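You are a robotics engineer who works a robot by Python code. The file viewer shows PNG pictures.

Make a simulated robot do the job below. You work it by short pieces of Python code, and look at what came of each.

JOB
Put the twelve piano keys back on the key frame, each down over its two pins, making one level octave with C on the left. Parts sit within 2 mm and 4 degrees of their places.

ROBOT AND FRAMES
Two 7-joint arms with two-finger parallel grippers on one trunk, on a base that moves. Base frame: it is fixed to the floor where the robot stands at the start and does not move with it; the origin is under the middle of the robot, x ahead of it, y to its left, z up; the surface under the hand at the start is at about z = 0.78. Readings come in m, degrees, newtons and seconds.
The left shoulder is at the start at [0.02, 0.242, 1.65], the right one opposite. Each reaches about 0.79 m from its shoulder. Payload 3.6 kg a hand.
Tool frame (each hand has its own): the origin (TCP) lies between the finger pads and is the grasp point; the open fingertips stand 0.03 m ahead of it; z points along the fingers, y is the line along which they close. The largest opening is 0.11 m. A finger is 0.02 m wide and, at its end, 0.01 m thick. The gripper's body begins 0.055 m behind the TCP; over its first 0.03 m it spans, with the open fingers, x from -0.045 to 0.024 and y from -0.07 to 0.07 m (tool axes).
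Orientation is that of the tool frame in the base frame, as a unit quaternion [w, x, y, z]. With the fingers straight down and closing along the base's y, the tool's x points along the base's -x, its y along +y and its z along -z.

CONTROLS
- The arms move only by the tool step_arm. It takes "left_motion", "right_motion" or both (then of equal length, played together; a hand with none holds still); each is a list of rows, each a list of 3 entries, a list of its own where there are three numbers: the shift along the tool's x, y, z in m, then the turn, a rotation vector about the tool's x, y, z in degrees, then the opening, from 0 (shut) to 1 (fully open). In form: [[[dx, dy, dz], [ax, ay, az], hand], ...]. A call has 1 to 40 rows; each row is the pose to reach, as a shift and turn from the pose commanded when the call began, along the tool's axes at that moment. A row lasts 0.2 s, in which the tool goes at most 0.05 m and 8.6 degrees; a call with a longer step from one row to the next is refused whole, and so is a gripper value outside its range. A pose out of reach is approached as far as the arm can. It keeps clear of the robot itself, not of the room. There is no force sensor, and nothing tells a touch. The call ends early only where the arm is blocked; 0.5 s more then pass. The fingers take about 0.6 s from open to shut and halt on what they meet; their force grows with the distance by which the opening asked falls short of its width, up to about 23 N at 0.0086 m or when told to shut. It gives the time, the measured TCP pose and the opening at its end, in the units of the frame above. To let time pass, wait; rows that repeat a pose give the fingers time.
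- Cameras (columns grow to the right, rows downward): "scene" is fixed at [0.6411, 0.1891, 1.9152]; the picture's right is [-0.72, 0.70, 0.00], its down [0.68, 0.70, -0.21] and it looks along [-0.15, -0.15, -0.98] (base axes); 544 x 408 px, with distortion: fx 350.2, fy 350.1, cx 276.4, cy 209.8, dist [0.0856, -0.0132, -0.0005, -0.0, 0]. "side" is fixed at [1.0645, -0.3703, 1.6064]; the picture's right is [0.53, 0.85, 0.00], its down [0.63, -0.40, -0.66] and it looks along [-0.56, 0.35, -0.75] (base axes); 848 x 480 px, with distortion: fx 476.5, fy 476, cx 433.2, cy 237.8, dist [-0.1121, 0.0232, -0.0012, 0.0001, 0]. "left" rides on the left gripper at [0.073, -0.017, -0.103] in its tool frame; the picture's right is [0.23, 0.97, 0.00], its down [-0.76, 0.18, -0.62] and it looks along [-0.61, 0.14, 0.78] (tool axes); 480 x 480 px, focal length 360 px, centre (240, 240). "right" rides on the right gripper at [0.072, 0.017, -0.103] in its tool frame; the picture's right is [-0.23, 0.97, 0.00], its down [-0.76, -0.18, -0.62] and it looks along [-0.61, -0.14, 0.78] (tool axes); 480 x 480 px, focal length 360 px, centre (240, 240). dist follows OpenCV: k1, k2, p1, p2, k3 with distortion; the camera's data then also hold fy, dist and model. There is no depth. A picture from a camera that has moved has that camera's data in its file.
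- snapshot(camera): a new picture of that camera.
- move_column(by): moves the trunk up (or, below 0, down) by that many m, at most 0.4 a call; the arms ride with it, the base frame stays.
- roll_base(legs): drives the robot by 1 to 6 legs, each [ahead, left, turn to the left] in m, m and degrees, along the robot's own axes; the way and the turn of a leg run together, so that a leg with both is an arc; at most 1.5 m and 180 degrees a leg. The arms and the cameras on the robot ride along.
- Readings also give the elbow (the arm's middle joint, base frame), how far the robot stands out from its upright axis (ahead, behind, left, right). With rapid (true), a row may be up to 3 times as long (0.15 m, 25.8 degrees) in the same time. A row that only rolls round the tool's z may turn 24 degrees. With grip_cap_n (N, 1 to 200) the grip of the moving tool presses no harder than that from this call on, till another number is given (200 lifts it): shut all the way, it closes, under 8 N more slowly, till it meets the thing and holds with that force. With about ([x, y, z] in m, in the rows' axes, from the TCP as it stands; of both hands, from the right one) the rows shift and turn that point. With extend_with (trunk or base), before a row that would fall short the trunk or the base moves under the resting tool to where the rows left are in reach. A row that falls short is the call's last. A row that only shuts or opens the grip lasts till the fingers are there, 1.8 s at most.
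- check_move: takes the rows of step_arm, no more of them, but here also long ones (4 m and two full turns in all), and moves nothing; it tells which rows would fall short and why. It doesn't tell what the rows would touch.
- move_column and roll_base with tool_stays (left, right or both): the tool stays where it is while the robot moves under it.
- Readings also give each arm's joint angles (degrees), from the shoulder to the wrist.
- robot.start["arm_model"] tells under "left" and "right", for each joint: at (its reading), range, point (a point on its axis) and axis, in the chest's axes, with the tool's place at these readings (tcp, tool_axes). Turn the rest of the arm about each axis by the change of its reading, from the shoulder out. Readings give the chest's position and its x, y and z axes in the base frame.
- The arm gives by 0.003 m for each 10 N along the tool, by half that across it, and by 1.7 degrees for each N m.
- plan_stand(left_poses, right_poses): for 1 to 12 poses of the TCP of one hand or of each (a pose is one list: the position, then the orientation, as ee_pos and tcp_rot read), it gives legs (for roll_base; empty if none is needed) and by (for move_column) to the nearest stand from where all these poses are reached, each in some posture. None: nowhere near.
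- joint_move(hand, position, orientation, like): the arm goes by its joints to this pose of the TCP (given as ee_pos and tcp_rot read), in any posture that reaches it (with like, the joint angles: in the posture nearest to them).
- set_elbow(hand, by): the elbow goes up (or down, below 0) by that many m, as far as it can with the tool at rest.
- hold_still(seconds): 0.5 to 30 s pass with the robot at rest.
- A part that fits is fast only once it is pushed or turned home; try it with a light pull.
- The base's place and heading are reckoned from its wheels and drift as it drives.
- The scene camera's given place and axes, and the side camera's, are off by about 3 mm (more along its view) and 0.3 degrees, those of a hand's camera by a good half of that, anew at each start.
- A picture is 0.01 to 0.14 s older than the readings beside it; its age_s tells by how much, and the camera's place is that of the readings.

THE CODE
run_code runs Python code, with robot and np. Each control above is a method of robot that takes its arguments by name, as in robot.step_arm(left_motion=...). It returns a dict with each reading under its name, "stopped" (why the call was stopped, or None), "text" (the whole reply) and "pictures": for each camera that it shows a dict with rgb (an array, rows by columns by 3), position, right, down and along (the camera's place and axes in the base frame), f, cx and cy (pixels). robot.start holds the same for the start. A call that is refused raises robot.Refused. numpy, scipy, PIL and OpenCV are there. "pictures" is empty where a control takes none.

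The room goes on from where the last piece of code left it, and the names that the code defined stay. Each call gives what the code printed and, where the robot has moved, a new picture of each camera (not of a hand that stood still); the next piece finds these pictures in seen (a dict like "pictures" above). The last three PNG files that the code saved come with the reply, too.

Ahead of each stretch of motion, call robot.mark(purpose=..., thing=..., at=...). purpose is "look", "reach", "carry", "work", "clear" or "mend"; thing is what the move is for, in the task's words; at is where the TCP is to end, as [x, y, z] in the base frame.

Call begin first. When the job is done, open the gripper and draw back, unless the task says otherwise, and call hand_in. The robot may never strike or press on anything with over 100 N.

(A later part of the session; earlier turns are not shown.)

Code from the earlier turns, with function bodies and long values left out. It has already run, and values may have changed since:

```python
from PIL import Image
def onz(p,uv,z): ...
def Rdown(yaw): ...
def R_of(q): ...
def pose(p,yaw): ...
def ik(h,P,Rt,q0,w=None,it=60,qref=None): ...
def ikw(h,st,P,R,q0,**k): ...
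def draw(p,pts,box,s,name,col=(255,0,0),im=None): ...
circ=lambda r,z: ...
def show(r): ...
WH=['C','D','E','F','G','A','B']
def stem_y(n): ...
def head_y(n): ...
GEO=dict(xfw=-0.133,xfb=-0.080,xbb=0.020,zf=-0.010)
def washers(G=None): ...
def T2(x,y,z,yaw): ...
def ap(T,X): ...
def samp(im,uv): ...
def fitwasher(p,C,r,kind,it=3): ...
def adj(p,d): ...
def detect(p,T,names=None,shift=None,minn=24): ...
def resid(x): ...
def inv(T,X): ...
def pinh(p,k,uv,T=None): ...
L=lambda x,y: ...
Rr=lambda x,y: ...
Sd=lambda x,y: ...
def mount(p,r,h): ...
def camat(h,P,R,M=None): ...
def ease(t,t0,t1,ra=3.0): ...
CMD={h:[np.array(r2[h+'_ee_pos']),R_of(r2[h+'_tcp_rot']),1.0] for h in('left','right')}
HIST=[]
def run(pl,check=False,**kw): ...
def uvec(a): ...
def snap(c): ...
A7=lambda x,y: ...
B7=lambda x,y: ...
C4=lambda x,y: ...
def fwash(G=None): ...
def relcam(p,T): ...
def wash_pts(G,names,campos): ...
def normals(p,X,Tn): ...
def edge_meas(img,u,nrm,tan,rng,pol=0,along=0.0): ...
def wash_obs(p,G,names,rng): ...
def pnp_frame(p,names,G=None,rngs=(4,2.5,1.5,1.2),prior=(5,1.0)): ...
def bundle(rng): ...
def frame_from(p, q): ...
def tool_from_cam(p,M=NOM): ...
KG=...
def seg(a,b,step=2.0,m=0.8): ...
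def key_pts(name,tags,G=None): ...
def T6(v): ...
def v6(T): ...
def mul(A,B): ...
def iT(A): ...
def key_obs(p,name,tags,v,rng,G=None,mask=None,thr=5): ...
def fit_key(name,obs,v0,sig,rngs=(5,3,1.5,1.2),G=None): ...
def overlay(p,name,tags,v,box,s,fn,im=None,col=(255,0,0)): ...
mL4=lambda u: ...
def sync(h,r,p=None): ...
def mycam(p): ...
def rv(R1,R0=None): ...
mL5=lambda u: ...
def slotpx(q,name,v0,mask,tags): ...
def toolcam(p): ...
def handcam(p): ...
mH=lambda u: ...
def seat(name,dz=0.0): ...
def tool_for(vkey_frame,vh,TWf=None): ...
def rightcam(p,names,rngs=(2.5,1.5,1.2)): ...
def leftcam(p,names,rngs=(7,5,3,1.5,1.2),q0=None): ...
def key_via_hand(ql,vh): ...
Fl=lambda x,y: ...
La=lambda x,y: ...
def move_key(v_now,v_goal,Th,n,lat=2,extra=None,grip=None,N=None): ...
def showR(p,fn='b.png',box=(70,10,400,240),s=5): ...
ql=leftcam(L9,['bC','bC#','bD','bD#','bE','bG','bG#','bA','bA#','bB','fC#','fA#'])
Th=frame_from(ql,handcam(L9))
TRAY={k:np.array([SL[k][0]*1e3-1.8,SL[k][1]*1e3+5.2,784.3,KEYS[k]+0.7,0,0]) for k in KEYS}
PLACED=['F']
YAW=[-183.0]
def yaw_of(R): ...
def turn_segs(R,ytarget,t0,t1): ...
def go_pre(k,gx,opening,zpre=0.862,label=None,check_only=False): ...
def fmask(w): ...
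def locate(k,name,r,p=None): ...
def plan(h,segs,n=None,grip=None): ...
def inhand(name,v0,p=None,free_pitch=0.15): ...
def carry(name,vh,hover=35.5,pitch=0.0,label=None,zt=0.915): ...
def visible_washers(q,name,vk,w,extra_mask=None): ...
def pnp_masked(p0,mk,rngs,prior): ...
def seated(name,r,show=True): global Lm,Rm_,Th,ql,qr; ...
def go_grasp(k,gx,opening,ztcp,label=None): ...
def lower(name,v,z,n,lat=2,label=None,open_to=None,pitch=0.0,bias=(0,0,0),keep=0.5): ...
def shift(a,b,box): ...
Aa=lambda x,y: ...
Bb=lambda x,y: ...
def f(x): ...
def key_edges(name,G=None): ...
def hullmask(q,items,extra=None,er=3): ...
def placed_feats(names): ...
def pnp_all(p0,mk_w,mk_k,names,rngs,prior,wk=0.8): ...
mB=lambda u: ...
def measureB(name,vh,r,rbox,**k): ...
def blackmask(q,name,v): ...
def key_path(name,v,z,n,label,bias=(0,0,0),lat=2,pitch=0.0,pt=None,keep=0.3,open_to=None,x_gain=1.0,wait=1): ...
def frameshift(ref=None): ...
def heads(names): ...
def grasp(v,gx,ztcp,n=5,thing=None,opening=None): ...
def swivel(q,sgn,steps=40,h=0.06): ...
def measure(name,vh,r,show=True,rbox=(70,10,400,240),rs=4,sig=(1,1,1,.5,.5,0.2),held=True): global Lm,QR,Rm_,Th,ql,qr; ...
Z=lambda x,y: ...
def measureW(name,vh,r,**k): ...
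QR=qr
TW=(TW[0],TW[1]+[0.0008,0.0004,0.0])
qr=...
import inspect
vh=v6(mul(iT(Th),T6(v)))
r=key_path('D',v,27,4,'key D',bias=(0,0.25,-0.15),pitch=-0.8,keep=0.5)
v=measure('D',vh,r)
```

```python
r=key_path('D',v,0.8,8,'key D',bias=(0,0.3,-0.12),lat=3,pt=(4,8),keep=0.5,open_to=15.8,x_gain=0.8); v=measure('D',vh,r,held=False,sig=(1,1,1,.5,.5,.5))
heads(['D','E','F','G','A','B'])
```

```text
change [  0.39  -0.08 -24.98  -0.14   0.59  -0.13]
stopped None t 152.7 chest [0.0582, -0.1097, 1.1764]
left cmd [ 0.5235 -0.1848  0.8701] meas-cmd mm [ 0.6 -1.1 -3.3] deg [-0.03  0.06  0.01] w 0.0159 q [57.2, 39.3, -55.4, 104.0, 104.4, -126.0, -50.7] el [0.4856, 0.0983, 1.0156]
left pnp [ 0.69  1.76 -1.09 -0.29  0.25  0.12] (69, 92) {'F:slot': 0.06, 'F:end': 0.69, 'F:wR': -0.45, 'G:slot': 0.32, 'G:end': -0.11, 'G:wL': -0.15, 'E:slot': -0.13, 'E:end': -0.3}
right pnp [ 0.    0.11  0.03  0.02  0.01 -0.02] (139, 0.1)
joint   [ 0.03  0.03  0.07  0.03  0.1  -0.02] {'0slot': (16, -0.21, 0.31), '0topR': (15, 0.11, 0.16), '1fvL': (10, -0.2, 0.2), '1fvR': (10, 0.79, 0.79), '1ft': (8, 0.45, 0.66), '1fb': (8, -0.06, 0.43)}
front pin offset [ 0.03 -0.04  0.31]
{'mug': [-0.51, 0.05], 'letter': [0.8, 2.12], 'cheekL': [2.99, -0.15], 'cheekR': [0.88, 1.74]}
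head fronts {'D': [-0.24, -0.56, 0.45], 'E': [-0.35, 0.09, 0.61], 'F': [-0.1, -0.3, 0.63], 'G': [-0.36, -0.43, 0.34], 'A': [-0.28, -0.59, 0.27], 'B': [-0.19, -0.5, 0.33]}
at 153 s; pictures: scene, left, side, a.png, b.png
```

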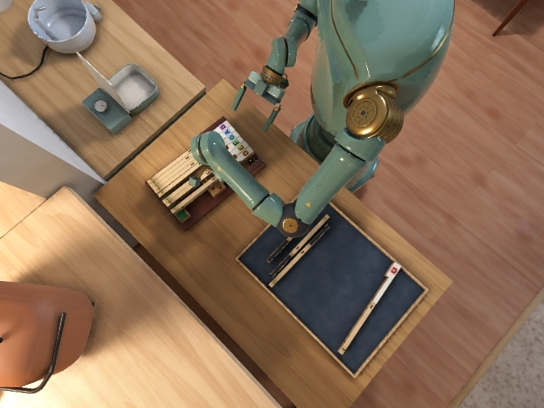

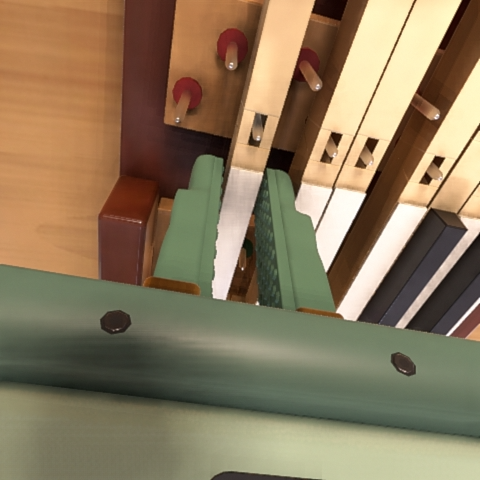

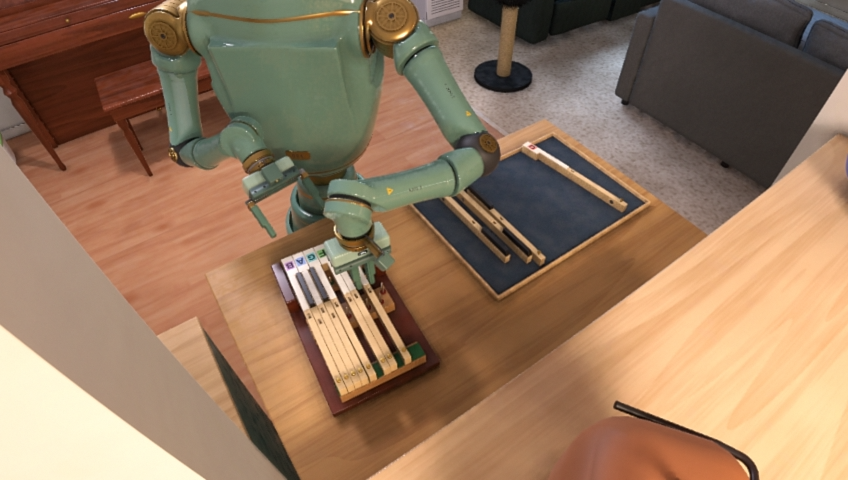

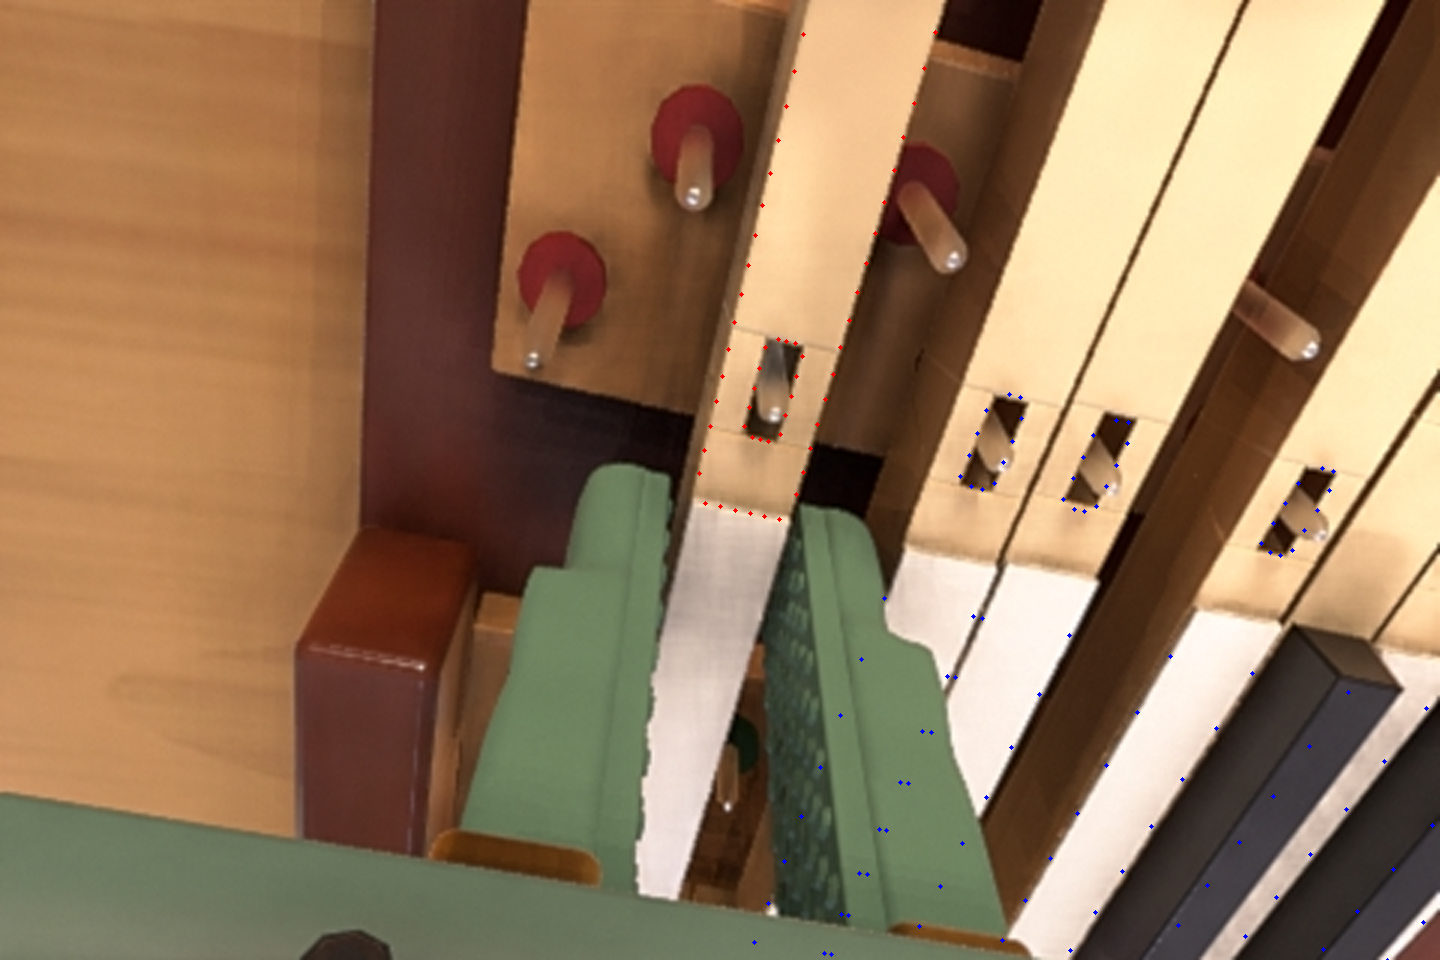

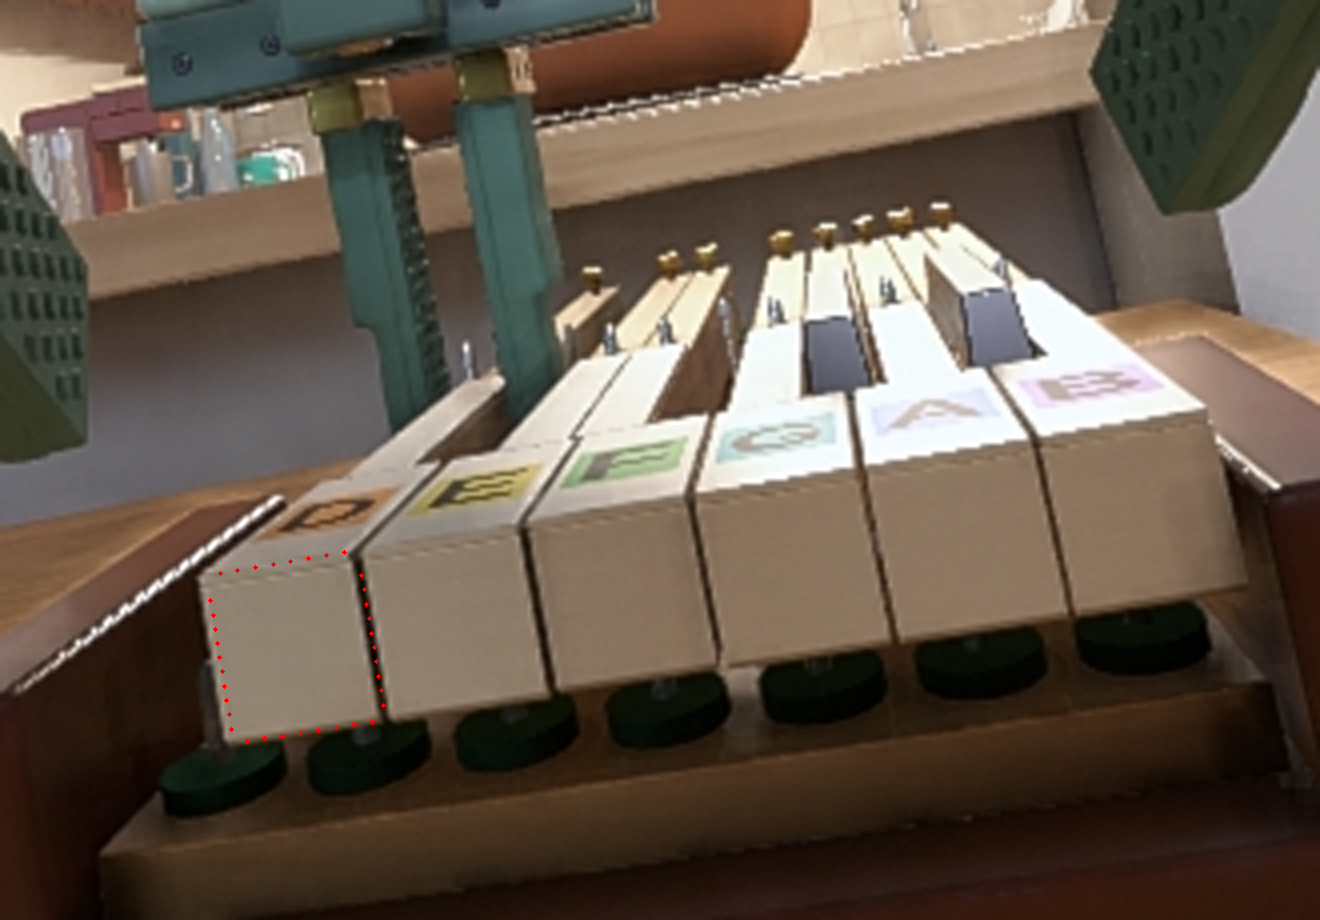

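```python
PLACED.append('D'); QR=qr
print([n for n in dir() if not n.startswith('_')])
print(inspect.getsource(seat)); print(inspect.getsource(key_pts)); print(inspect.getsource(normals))
print({k:(type(x), np.shape(x)) for k,x in ql.items()})
```

```text
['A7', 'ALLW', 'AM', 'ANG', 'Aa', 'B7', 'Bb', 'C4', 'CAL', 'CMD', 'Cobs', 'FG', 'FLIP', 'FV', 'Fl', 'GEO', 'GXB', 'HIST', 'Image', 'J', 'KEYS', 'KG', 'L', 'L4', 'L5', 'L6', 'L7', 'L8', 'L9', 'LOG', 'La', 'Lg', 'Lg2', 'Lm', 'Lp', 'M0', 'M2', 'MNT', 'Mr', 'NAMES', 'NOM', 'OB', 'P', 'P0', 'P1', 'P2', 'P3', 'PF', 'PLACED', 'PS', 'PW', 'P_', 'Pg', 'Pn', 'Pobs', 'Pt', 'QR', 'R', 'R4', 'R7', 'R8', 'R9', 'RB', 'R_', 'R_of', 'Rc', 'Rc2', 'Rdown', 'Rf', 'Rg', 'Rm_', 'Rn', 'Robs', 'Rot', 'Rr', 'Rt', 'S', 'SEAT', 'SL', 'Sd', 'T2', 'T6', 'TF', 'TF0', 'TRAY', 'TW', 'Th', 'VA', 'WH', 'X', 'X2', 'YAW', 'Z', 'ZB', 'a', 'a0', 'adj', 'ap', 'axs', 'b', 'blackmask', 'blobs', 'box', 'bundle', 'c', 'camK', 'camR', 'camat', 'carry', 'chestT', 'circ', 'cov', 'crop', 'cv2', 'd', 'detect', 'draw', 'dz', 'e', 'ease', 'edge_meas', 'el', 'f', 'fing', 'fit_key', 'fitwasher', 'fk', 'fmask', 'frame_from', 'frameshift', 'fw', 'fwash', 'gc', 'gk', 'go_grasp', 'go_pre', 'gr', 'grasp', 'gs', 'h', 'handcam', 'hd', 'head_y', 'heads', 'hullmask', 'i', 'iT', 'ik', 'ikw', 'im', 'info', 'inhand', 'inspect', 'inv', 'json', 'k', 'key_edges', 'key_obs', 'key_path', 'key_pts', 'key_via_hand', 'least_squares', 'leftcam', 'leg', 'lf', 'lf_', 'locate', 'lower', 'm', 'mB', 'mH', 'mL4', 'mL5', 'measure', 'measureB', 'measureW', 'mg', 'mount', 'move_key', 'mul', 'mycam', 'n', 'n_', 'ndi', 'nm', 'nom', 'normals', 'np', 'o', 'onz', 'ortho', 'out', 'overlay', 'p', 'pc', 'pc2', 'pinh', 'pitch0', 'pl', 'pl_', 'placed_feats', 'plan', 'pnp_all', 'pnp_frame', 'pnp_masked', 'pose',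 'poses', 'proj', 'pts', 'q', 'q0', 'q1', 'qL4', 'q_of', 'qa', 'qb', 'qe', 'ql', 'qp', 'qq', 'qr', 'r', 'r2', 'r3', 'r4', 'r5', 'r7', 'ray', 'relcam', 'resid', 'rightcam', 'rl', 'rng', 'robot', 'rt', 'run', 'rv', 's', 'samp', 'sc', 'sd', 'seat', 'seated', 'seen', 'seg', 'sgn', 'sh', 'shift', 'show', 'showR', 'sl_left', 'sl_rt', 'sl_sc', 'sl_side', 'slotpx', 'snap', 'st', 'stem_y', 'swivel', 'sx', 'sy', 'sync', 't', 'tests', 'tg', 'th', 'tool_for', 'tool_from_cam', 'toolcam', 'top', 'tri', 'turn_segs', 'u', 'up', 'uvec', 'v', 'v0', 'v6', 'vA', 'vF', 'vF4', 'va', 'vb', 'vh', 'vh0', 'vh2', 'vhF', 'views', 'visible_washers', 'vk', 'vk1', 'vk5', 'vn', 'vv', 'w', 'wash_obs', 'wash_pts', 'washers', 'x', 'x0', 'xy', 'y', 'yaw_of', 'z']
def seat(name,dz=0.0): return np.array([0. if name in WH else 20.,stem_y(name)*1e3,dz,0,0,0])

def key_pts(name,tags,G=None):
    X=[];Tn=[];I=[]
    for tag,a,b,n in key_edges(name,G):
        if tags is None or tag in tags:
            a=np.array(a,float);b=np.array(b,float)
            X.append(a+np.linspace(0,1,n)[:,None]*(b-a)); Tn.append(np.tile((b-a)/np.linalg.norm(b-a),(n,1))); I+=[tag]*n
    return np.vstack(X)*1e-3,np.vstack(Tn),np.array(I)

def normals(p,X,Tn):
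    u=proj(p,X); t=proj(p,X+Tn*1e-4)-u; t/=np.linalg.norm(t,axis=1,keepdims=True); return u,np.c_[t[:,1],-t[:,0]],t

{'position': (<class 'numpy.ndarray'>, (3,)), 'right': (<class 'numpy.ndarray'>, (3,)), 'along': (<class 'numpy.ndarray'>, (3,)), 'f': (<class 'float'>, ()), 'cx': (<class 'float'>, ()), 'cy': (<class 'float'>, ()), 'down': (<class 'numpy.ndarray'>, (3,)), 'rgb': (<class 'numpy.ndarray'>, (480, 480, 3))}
at 153 s; pictures: none, as the robot has not moved
```

```python
print(KG, GEO if len(str(GEO))<1500 else '')
for z in (0.012,0.016,0.020,0.024):
    print(z,[np.round(onz(ql,np.array(u)/3.,z)*1e3,1) for u in [(298,660),(430,672)]])
print({n:(round(stem_y(n)*1e3,2)) for n in ['C','C#','D','D#','E','F','F#','G','G#','A','A#','B']})
print({n:(round(head_y(n)*1e3,2)) for n in WH})
```

```text
{'W': 12.45, 'H': 21.8, 'sl': 12.0, 'sw': 4.4, 'xw': -15.0, 'xh': -105.5, 'xf': -153.5, 'HW': 22.5, 'tw': 1.5, 'xr': 165.0, 'bx0': -35.0, 'bxf': -122.0, 'bH': 12.5, 'bWb': 12.0, 'bWt': 9.5, 'bxr': 145.0} {'xfw': np.float64(-0.1323701871106463), 'xfb': np.float64(-0.07973342451428872), 'xbb': np.float64(0.0199461939689689), 'zf': np.float64(-0.010831644958362368)}
0.012 [array([[-59.5, 105.1,  12. ]]), array([[-57.2,  85.7,  12. ]])]
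0.016 [array([[-56.3, 103.9,  16. ]]), array([[-54.2,  85.1,  16. ]])]
0.02 [array([[-53.2, 102.7,  20. ]]), array([[-51.1,  84.5,  20. ]])]
0.024 [array([[-50.1, 101.5,  24. ]]), array([[-48.1,  83.9,  24. ]])]
{'C': 75.4, 'C#': 61.69, 'D': 47.98, 'D#': 34.27, 'E': 20.56, 'F': 6.85, 'F#': -6.85, 'G': -20.56, 'G#': -34.27, 'A': -47.98, 'A#': -61.69, 'B': -75.4}
{'C': 70.5, 'D': 47.0, 'E': 23.5, 'F': 0.0, 'G': -23.5, 'A': -47.0, 'B': -70.5}
at 153 s; pictures: none, as the robot has not moved
```

```python
TRAY['C']=TRAY['C']+[0,1.5,0,0,0,0]
r=go_pre('C',-26,28,label='key C')
if r is not None: v=locate('C','C',r)
```

```text
every row is in reach
stopped None t 157.7 chest [0.0576, -0.11, 1.1787]
left cmd [0.4411 0.428  0.862 ] meas-cmd mm [-1.7 -1.1 -1.4] deg [-0.01  0.11  0.09] w 0.0283 q [65.1, 128.6, -111.6, 98.7, 123.7, -47.8, -166.1] el [0.2492, 0.3732, 1.263]
located [463.3151 431.5895 784.3      8.5175   0.      -0.    ] vs expected [-3.5  -0.54 -0.68] {'0slot': (2, 0.23, 0.36), '0whiteL': (1, -0.48, 0.48), '0topR': (4, -0.05, 0.36), '0whiteR': (4, 0.09, 0.56), '0wb': (1, 0.14, 0.14)}
at 158 s; pictures: scene, left, side, a.png
```

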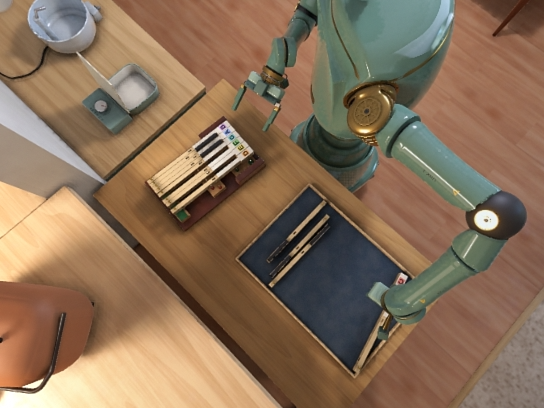

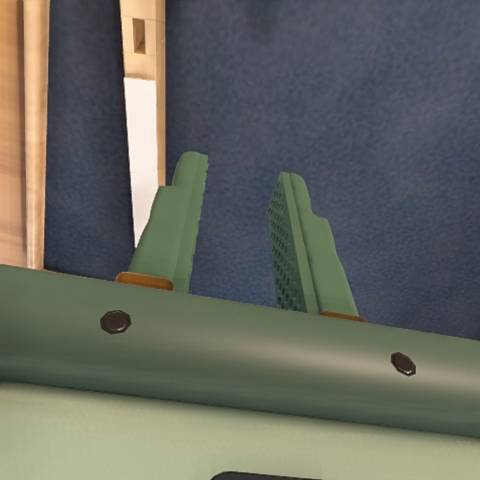

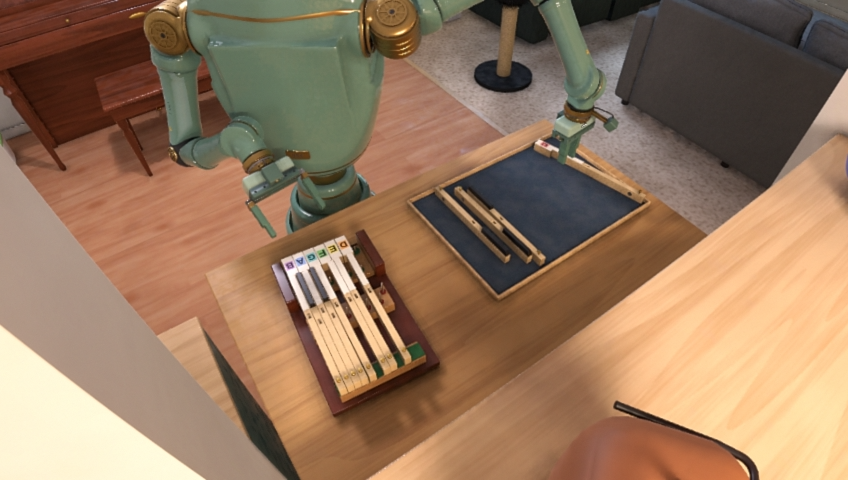

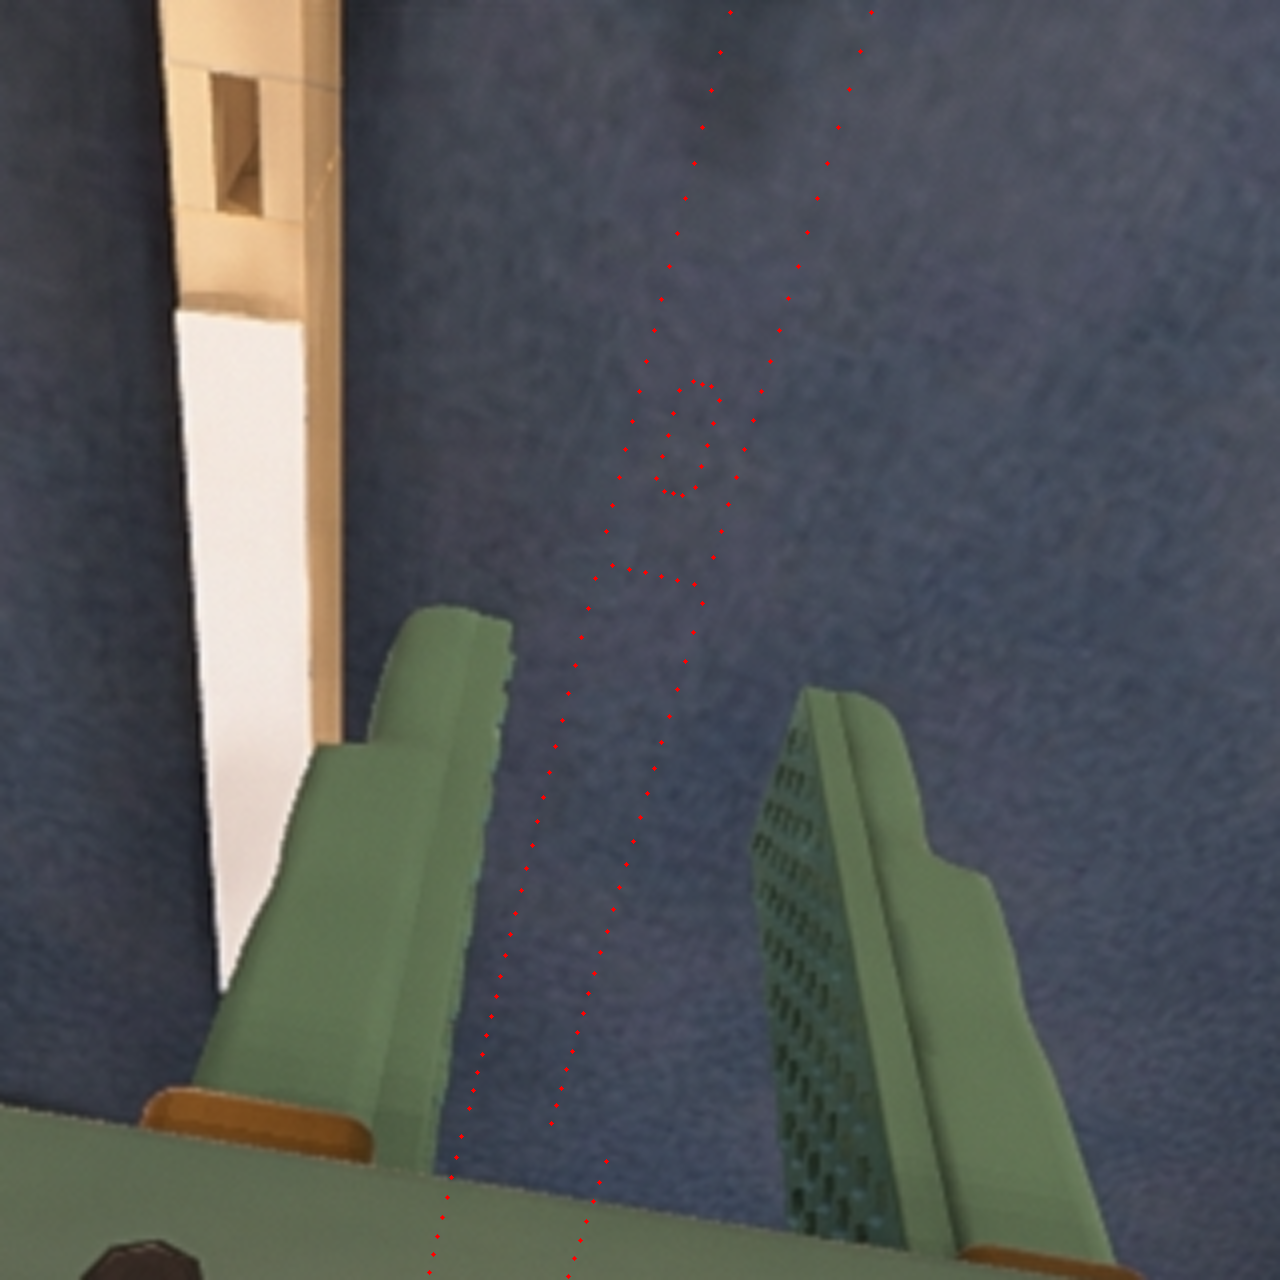

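```python
print(r['text'][:2500])
sd_=snap('side'); sc_=snap('scene')
Image.fromarray(sd_['rgb'][90:250,490:690]).resize((1200,960),Image.BICUBIC).save('a.png')
Image.fromarray(sc_['rgb'][250:400,310:450]).resize((980,1050),Image.BICUBIC).save('b.png')
```

```text
time_s: 157.7
left_ee_pos: [0.4394, 0.4269, 0.8606]
left_tcp_rot: [0.0, 0.997, 0.081, -0.001]
left_width: 0.0283
left_joint angles: [65.1, 128.6, -111.6, 98.7, 123.7, -47.8, -166.1]
left_elbow: [0.2492, 0.3732, 1.263]
right_ee_pos: [0.3188, -0.2479, 0.901]
right_tcp_rot: [0.48, -0.083, 0.872, 0.046]
right_width: 0.11
right_joint angles: [14.5, 16.2, -55.4, 134.0, 22.7, -79.2, 38.5]
right_elbow: [-0.066, -0.3968, 0.8709]
left joints allow a turn about the tool's z of: [10.0, -360.0]
trunk travel left (down, up): [-0.29, 0.473]
robot x, y, heading: [0.0125, -0.0758, -36.2]
stands out: [0.417, 0.31, 0.749, 0.381]
chest position: [0.0576, -0.11, 1.1787]
chest axes: [[0.7972, -0.5832, -0.1558], [0.5904, 0.8071, -0.0003], [0.1259, -0.0917, 0.9878]]
at 158 s; pictures: a.png, b.png
```

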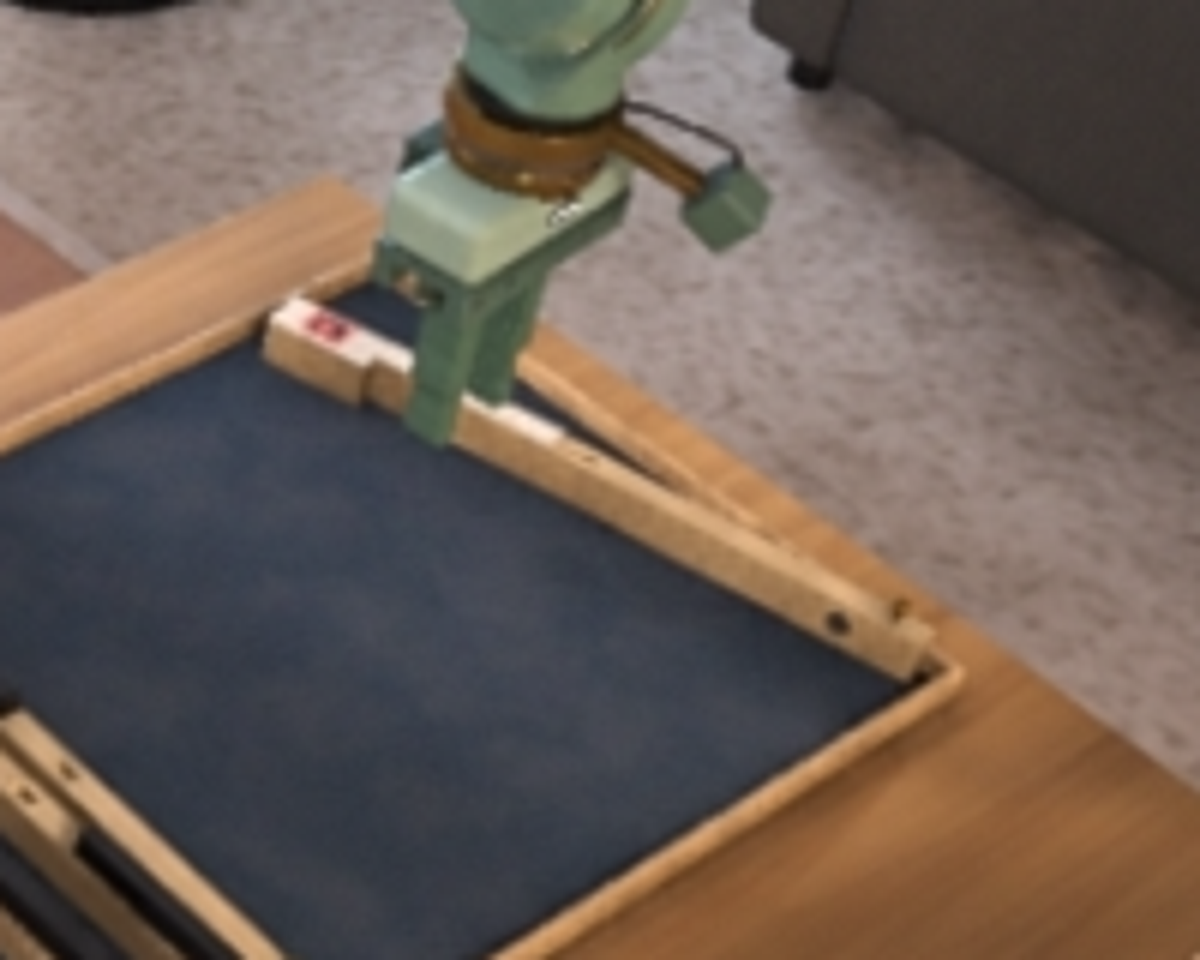

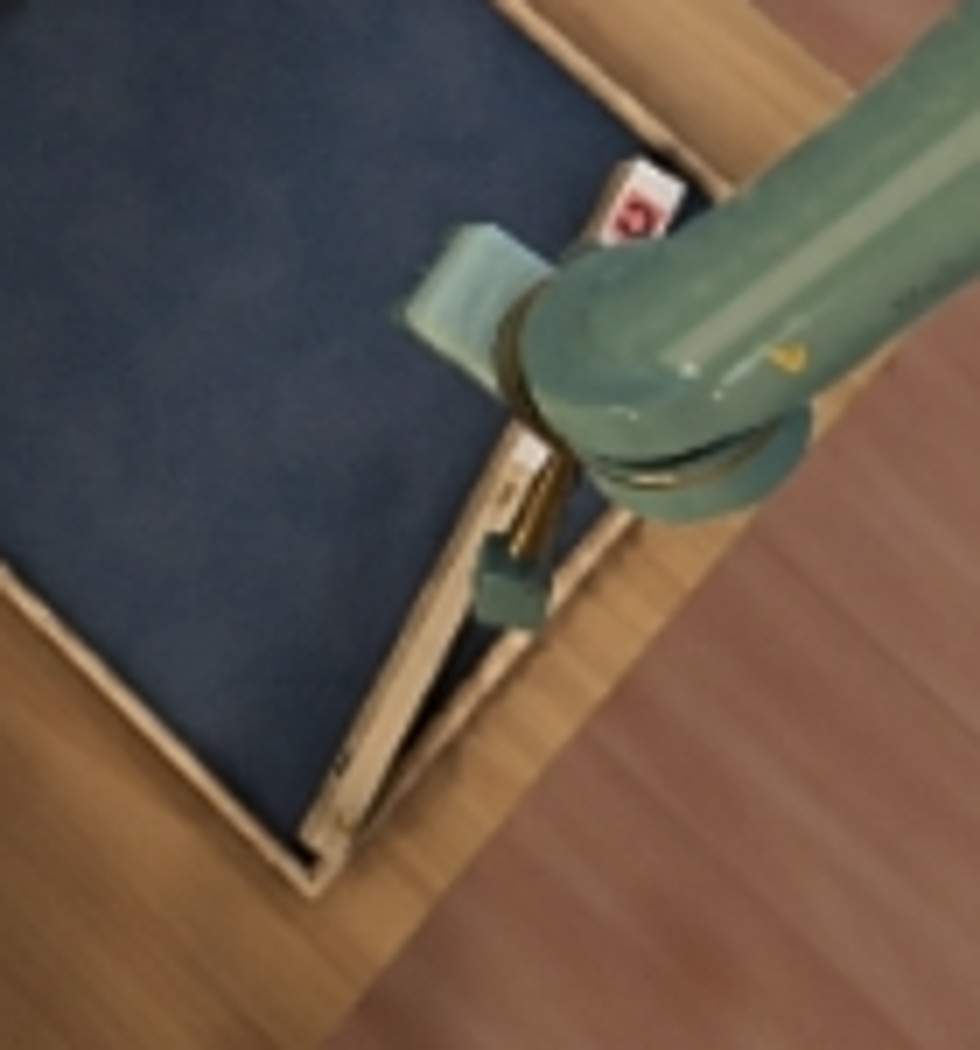

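```python
p=snap('left'); q=mycam(p)
a_=onz(q,np.array([80+236/4,145/4]),0.7843+0.0218)[0]; b_=onz(q,np.array([80+240/4,315/4]),0.7843+0.0218)[0]; c_=onz(q,np.array([80+252/4,750/4]),0.7843+0.0218)[0]
print(a_,b_,c_, np.degrees(np.arctan2(*(a_-c_)[[1,0]])))
old_C=TRAY['C'].copy()
TRAY['C']=np.array([a_[0]*1e3,a_[1]*1e3,784.3,np.degrees(np.arctan2(*(a_-c_)[[1,0]])),0,0])
v=locate('C','C',r,p)
for rr,c in HIST[-22:]:
    print(rr['time_s'],np.round(rr['left_ee_pos'],3),round(yaw_of(R_of(rr['left_tcp_rot'])),1),rr['left_joint angles'],rr['left_elbow'][2])
print([ (j['range']) for j in robot.start['arm_model']['left']['joints']] if 'joints' in robot.start['arm_model']['left'] else robot.start['arm_model']['left'])
```

```text
[0.4723 0.4824 0.8061] [0.4573 0.4787 0.8061] [0.4076 0.466  0.8061] 14.219044904926298
located [472.3051 482.4932 784.3006  14.7912   0.0002   0.0004] vs expected [-0.04  0.09  0.57] {'0slot': (16, 0.02, 0.11), '0topL': (8, -0.48, 0.48), '0whiteL': (19, -0.18, 0.19), '0topR': (8, 0.24, 0.24), '0whiteR': (11, 0.83, 0.83), '0wb': (6, -0.06, 0.39)}
79.2 [ 0.514 -0.297  0.91 ] 177.0 [56.5, 13.6, -46.6, 80.7, 92.7, -136.6, -52.2] 1.0351
80.5 [ 0.516 -0.297  0.896] 176.7 [54.5, 13.6, -46.0, 80.8, 87.9, -132.3, -56.4] 1.0231
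82.6 [ 0.518 -0.295  0.879] 177.1 [53.3, 13.3, -44.7, 77.1, 86.2, -127.9, -61.5] 1.0216
90.0 [0.527 0.072 0.826] 2.6 [11.9, 78.4, -36.4, 113.7, 87.9, -79.8, 94.5] 1.1397
96.4 [ 0.519 -0.255  0.902] 177.3 [51.9, 19.4, -43.7, 87.5, 96.3, -138.9, -51.5] 1.0195
97.5 [ 0.519 -0.254  0.891] 177.4 [50.7, 19.0, -43.4, 86.9, 93.6, -137.1, -53.4] 1.0172
100.0 [ 0.519 -0.255  0.866] 176.7 [48.4, 18.0, -42.8, 83.9, 87.3, -131.4, -60.2] 1.0077
106.6 [0.567 0.51  0.863] 2.5 [80.5, 94.9, -137.5, 40.6, 165.1, -65.2, -17.8] 1.198
109.4 [0.566 0.513 0.839] 3.0 [83.7, 99.7, -131.1, 43.4, 156.3, -67.2, -14.4] 1.1635
116.1 [ 0.516 -0.268  0.912] 177.3 [77.7, 29.8, -73.4, 93.6, 109.6, -119.1, -46.5] 1.0796
117.6 [ 0.516 -0.268  0.897] 177.3 [75.4, 30.0, -72.7, 93.7, 106.0, -116.7, -48.2] 1.0669
120.0 [ 0.518 -0.269  0.879] 176.8 [73.0, 29.6, -71.8, 91.1, 104.4, -114.3, -52.5] 1.0582
126.1 [0.443 0.369 0.831] -177.3 [68.7, 125.8, -113.9, 107.7, 107.0, -45.1, -153.9] 1.2438
131.2 [ 0.518 -0.215  0.907] 176.9 [67.0, 36.7, -61.5, 103.4, 110.5, -128.8, -43.5] 1.0484
132.5 [ 0.521 -0.214  0.898] 177.0 [65.2, 36.8, -60.7, 102.9, 108.0, -127.5, -45.6] 1.0413
134.2 [ 0.521 -0.213  0.878] 176.9 [61.3, 36.0, -59.1, 102.8, 102.7, -126.0, -47.7] 1.023
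134.8 [ 0.52  -0.213  0.878] 177.4 [61.3, 36.1, -59.2, 102.9, 102.7, -125.9, -47.1] 1.023
142.5 [0.506 0.486 0.827] 2.6 [63.4, 111.0, -117.1, 69.8, 148.5, -50.1, -13.0] 1.2161
149.0 [ 0.522 -0.186  0.9  ] 177.3 [63.2, 41.3, -58.0, 106.7, 111.4, -128.6, -45.5] 1.0395
150.2 [ 0.522 -0.188  0.892] 177.2 [61.0, 40.2, -56.7, 105.9, 109.5, -129.3, -46.0] 1.0333
152.7 [ 0.524 -0.186  0.867] 176.8 [57.2, 39.3, -55.4, 104.0, 104.4, -126.0, -50.7] 1.0156
157.7 [0.439 0.427 0.861] -170.7 [65.1, 128.6, -111.6, 98.7, 123.7, -47.8, -166.1] 1.263
{'at': [10.11, -1.96, 4.13, 81.96, 34.09, -112.36, 32.91], 'range': [[-66.0, 170.0], [-23.0, 147.0], [-147.0, 147.0], [2.0, 144.0], [-164.0, 164.0], [-164.0, 164.0], [-172.0, 172.0]], 'point': [[0.0195, 0.1736, 0.0003], [0.0195, 0.2416, 0.0003], [0.036, 0.2384, -0.0918], [0.103, 0.233, -0.3016], [0.196, 0.2379, -0.3277], [0.3913, 0.2509, -0.3211], [0.3912, 0.2509, -0.3761]], 'axis': [[0.0, -1.0, -0.0001], [0.9844, 0.0, 0.1758], [-0.1757, 0.0342, 0.9838], [0.065, -0.9968, 0.0462], [-0.9972, -0.0665, -0.0337], [-0.47, -0.7268, 0.5009], [0.0014, 0.0001, 1.0]], 'slides': [False, False, False, False, False, False, False], 'tcp': [0.391, 0.2509, -0.5111], 'tool_axes': [[-1.0, 0.0002, 0.0014], [0.0002, 1.0, -0.0001], [-0.0014, -0.0001, -1.0]]}
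at 158 s; pictures: a.png
```

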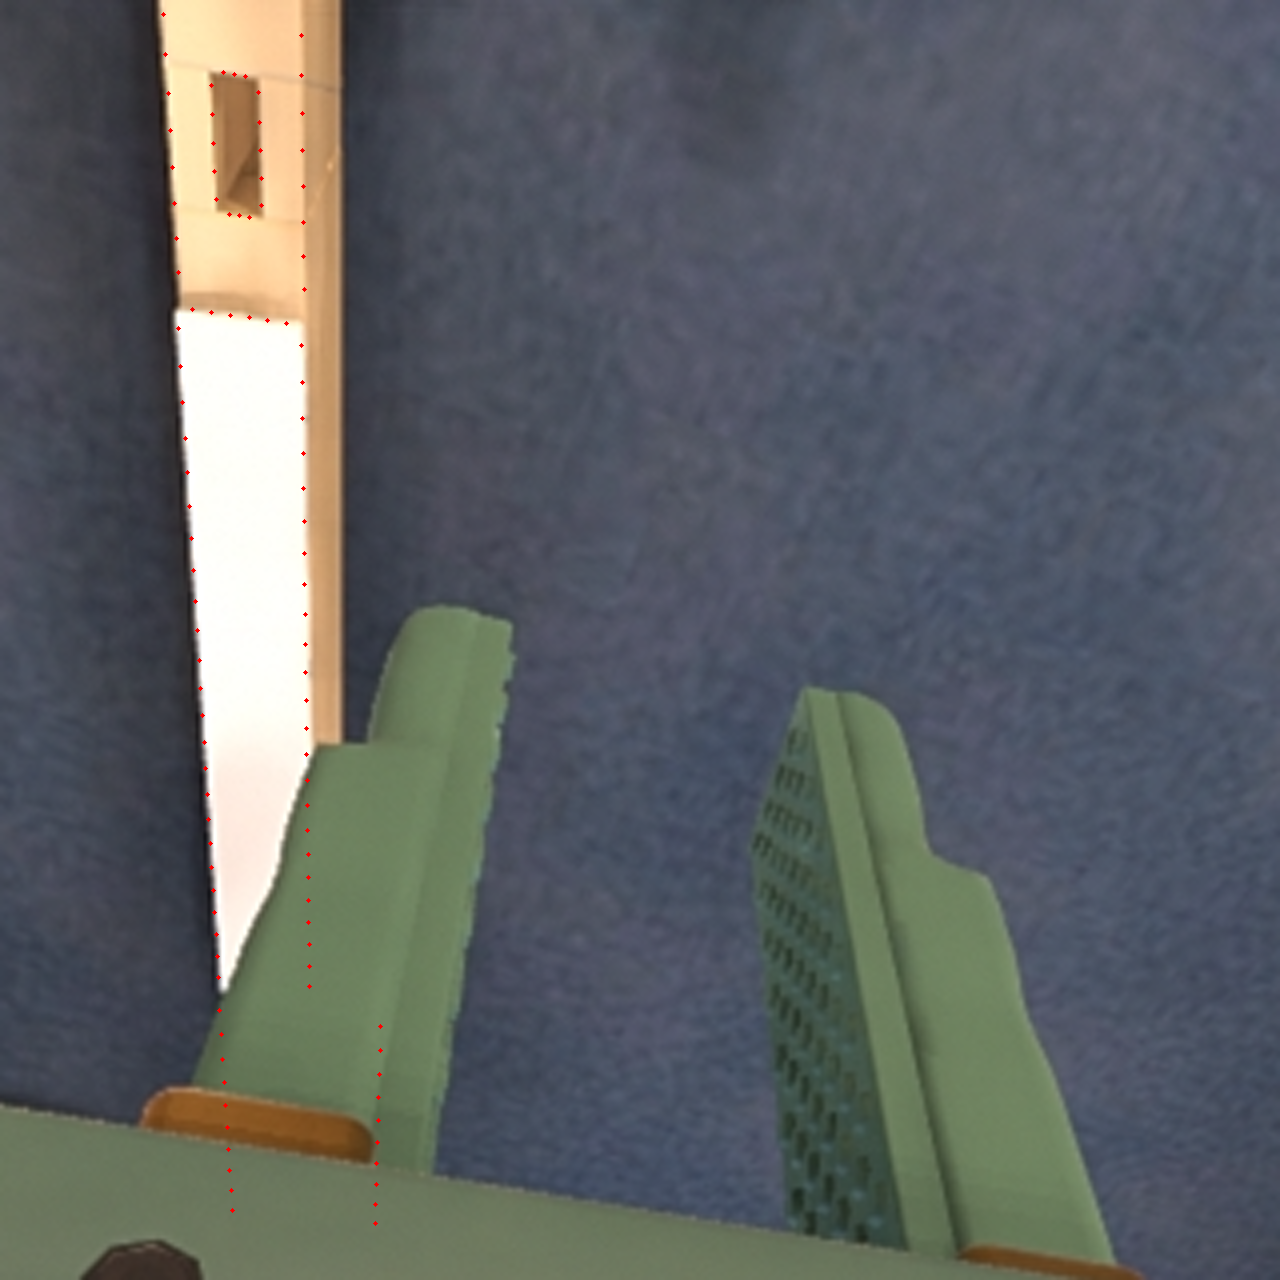

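```python
TRAY['C']=v.copy()
P=ap(T6(v),[-0.026,0,0]); P[2]=0.8272; R=Rdown(v[3]-180); d=P-CMD['left'][0]; print(d, rv(R), YAW)
pl=dict(left=plan('left',[(0,6,d*[1,1,0],rv(R),3),(4,10,d*[0,0,1],None)],11,grip=[(10,11,0.0)]))
for p_,R_,g_ in pl['left'][1]: print(np.round(p_,4),round(yaw_of(R_),1),round(g_,2))
o=run(pl,check=True)
if 'every row' in o['text']:
    robot.mark(purpose='mend',thing='key C',at=[float(a) for a in P])
    r=run(pl); YAW[0]=v[3]-180
    vh=inhand('C',[26,0,-42.9,0,0,0])
```

```text
[ 0.006   0.0479 -0.0348] [-0.     -0.      5.5912] [np.float64(-170.8)]
[0.4413 0.4293 0.862 ] -170.6 0.25
[0.4423 0.4373 0.862 ] -169.7 0.25
[0.4442 0.4519 0.862 ] -168.0 0.25
[0.446  0.4665 0.862 ] -166.3 0.25
[0.447  0.4745 0.861 ] -165.4 0.25
[0.4472 0.4759 0.8552] -165.2 0.25
[0.4472 0.4759 0.8446] -165.2 0.25
[0.4472 0.4759 0.834 ] -165.2 0.25
[0.4472 0.4759 0.8282] -165.2 0.25
[0.4472 0.4759 0.8272] -165.2 0.25
[0.4472 0.4759 0.8272] -165.2 0.0
every row is in reach
stopped None t 160.4 chest [0.0587, -0.1094, 1.176]
left cmd [0.4472 0.4759 0.8272] meas-cmd mm [ 0.1 -2.9  1.5] deg [0.11 0.01 0.27] w 0.012 q [80.5, 125.3, -121.4, 83.7, 125.4, -53.9, -167.9] el [0.2528, 0.3823, 1.2114]
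in hand [ 26.3737   0.2241 -42.8998   0.0934  -0.0075  -0.0001] {'0slot': (13, -0.03, 0.04), '0topL': (15, -0.07, 0.13), '0topR': (15, 0.1, 0.1), '0wb': (6, 0.04, 0.07)}
at 160 s; pictures: scene, left, side
```

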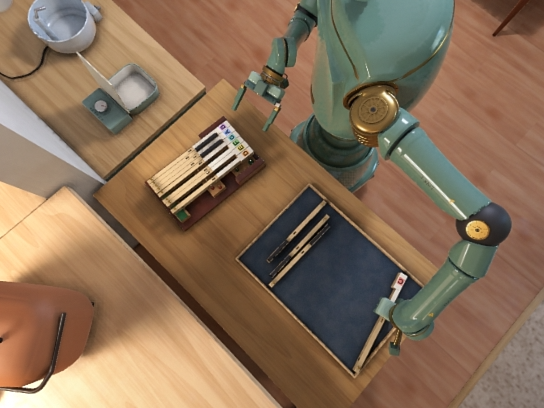

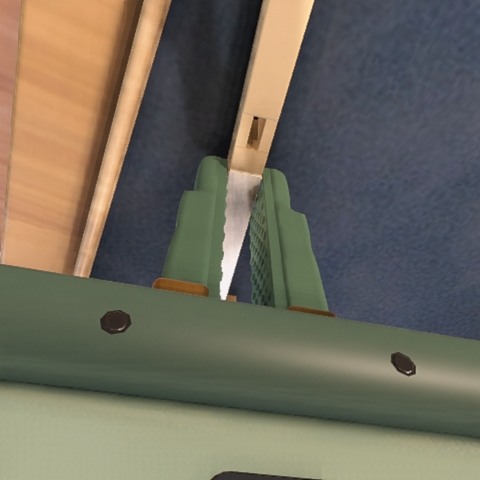

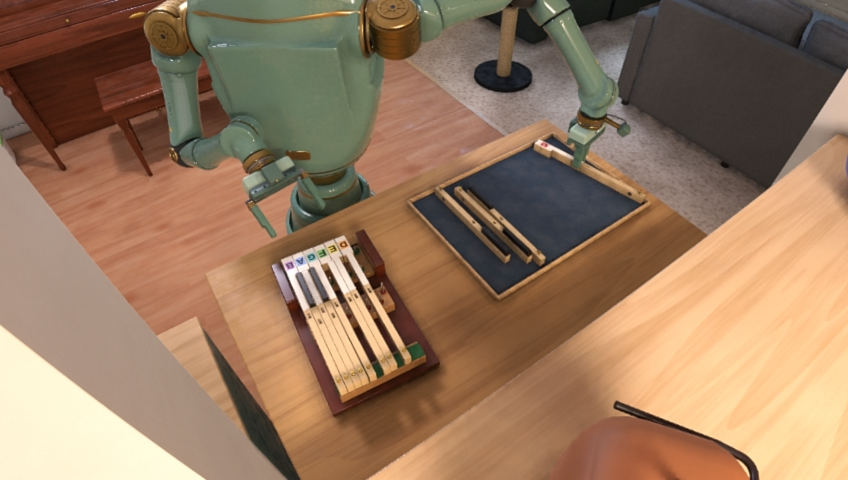

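```python
g=seat('C',36.5); g[4]=-1.0
P,R=tool_for(g,vh); d=P-CMD['left'][0]; y=yaw_of(R); y=y-360*np.round((y+183)/360)
zt=0.938; up_=zt-CMD['left'][0][2]; t0=4; m=24
ts,_=turn_segs(R,y,t0+9,t0+m-1)
segs=[(0,8,[0,0,up_],None,3),(t0,t0+m,d*[1,1,0],None,6),(t0+m-3,t0+m+2,[0,0,d[2]-up_],None)]+ts
pl=dict(left=plan('left',segs))
Rch=np.array(r['chest axes']).T; pch=np.array(r['chest position']); qq=np.array(r['left_joint angles'])
for p_,R_,g_ in pl['left'][1]:
    qn,e=ik('left',Rch.T@(p_-pch),Rch.T@R_.as_matrix(),qq,it=14)
    print(np.round(p_,3),round(yaw_of(R_),1),np.round(qn),round(np.abs(qn-qq).max(),1),round(e,4)); qq=qn
o=run(pl,check=True)
```

```text
[0.447 0.476 0.829] -165.2 [  90.  129. -121.   83.  119.  -62. -163.] 9.5 0.0
[0.447 0.476 0.84 ] -165.2 [  95.  132. -118.   84.  116.  -70. -160.] 7.2 0.0
[0.447 0.476 0.86 ] -165.2 [  96.  134. -113.   86.  116.  -76. -157.] 6.8 0.0
[0.447 0.476 0.883] -165.2 [  97.  136. -109.   88.  116.  -83. -155.] 6.2 0.0
[0.447 0.475 0.905] -165.2 [  97.  138. -105.   89.  118.  -88. -152.] 5.7 0.0
[0.448 0.47  0.925] -165.2 [  97.  139. -101.   91.  119.  -93. -149.] 4.9 0.0
[0.45  0.457 0.936] -165.2 [  97.  139.  -99.   95.  120.  -96. -145.] 3.9 0.0
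[0.452 0.435 0.938] -165.2 [  97.  140.  -98.   99.  119.  -96. -140.] 4.9 0.0
[0.456 0.405 0.938] -165.2 [  96.  140.  -98.  105.  118.  -96. -135.] 6.0 0.0
[0.46  0.37  0.938] -165.2 [  94.  139.  -98.  112.  117.  -94. -128.] 6.3 0.0
[0.464 0.335 0.938] -165.2 [  92.  137.  -98.  117.  116.  -92. -122.] 6.6 0.0
[0.469 0.3   0.938] -165.2 [  90.  135.  -97.  122.  115.  -90. -115.] 6.9 0.0
[0.473 0.265 0.938] -165.2 [  87.  131.  -95.  127.  114.  -88. -108.] 7.3 0.0
[0.477 0.23  0.938] -165.3 [  85.  127.  -93.  130.  113.  -87. -100.] 7.6 0.0
[0.482 0.195 0.938] -166.2 [ 83. 122. -91. 133. 112. -87. -93.] 7.3 0.0
[0.486 0.159 0.938] -167.7 [ 81. 116. -88. 135. 111. -88. -86.] 6.9 0.0
[0.49  0.124 0.938] -169.3 [ 79. 109. -85. 136. 111. -90. -79.] 6.8 0.0
[0.494 0.089 0.938] -170.9 [ 78. 102. -82. 136. 111. -93. -72.] 7.1 0.0
[0.499 0.054 0.938] -172.5 [ 77.  95. -79. 135. 112. -97. -66.] 7.5 0.0
[0.503 0.019 0.938] -174.2 [  77.   87.  -77.  133.  113. -101.  -61.] 7.7 0.0
[ 0.507 -0.016  0.938] -175.8 [  78.   79.  -77.  130.  114. -105.  -56.] 7.6 0.0
[ 0.512 -0.051  0.938] -177.4 [  80.   72.  -78.  127.  115. -108.  -53.] 7.4 0.0
[ 0.516 -0.086  0.938] -179.1 [  82.   65.  -79.  123.  116. -109.  -51.] 6.9 0.0
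[ 0.52  -0.116  0.938] 179.3 [  83.   59.  -80.  119.  116. -110.  -50.] 5.8 0.0
[ 0.522 -0.138  0.938] 177.8 [  85.   55.  -81.  115.  116. -111.  -51.] 4.1 0.0
[ 0.524 -0.151  0.936] 177.0 [  85.   53.  -82.  113.  116. -110.  -52.] 2.4 0.0
[ 0.524 -0.156  0.927] 176.9 [  85.   52.  -83.  112.  114. -109.  -53.] 1.6 0.0
[ 0.525 -0.157  0.914] 176.9 [  83.   52.  -83.  111.  112. -107.  -54.] 2.4 0.0
[ 0.525 -0.157  0.905] 176.9 [  82.   51.  -84.  111.  110. -106.  -54.] 1.6 0.0
[ 0.525 -0.157  0.904] 176.9 [  82.   51.  -84.  111.  110. -105.  -55.] 0.4 0.0
every row is in reach
at 160 s; pictures: scene, side
```

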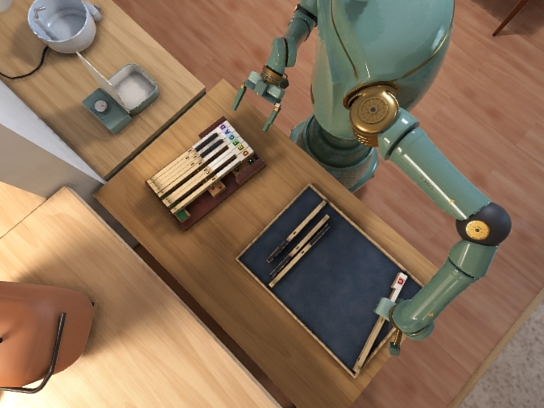

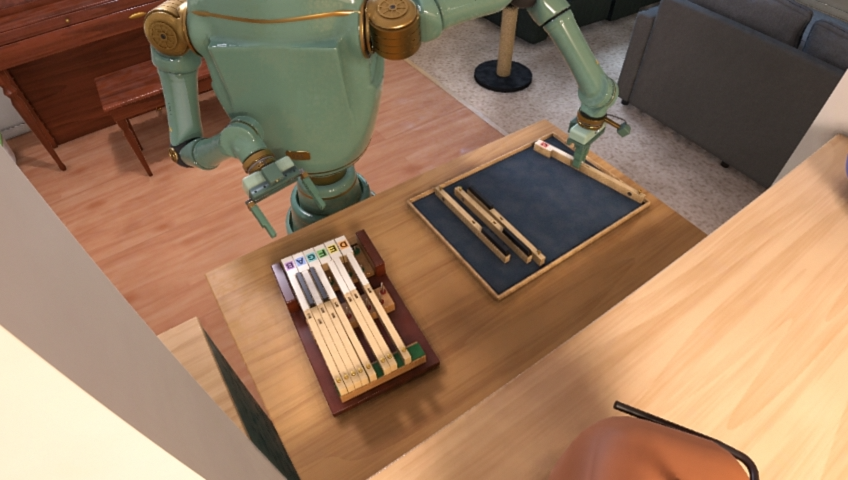

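```python
robot.mark(purpose='carry',thing='key C',at=[float(a) for a in P])
r=run(pl); YAW[0]=y
vh=inhand('C',vh)
v=measure('C',vh,r,rbox=(90,10,440,240))
```

```text
stopped None t 166.7 chest [0.059, -0.1093, 1.1755]
left cmd [ 0.5246 -0.157   0.9037] meas-cmd mm [-0.5 -3.3 -1.1] deg [ 0.21 -0.03  0.29] w 0.012 q [56.0, 43.1, -49.5, 110.3, 113.2, -135.5, -44.1] el [0.4862, 0.1205, 1.022]
in hand [ 25.8871   0.2048 -42.8994   0.0879  -0.0989  -0.0003] {'0slot': (16, -0.19, 0.22), '0topL': (15, -0.16, 0.16), '0topR': (14, 0.21, 0.21), '0wb': (6, 1.23, 1.23)}
left pnp [ 0.32  0.97 -0.23 -0.17 -0.17  0.08] (8, 173) {'F:slot': -0.05, 'F:end': 0.6, 'F:wL': -0.04, 'F:wR': -0.22, 'B:wR': -0.04, 'G:slot': 0.26, 'G:end': -0.38, 'G:wL': 0.2, 'E:slot': -0.17, 'E:end': -0.4, 'E:wL': -0.13, 'E:wR': -0.24, 'D:slot': 0.17, 'D:end': 0.11, 'D:wR': -0.01}
right pnp [ 0.15 -0.08  0.03  0.    0.   -0.02] (140, 0.08)
by hand [ 0.29  0.45 36.18  0.08 -1.26 -0.17]
joint   [ 0.27  0.54 36.95  0.08 -1.05 -0.15] {'0slot': (16, -0.09, 0.3), '0topR': (14, 0.0, 0.05), '1fvL': (2, -1.03, 1.03), '1fvR': (10, 0.06, 0.11), '1ft': (8, -0.19, 0.27), '1fb': (8, 0.09, 0.09)}
front pin offset [ 0.3   0.35 34.53]
{'letter': [0.96, 1.84], 'cheekL': [4.24, -0.29], 'cheekR': [1.08, 1.58]}
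at 167 s; pictures: scene, left, side, a.png, b.png
```

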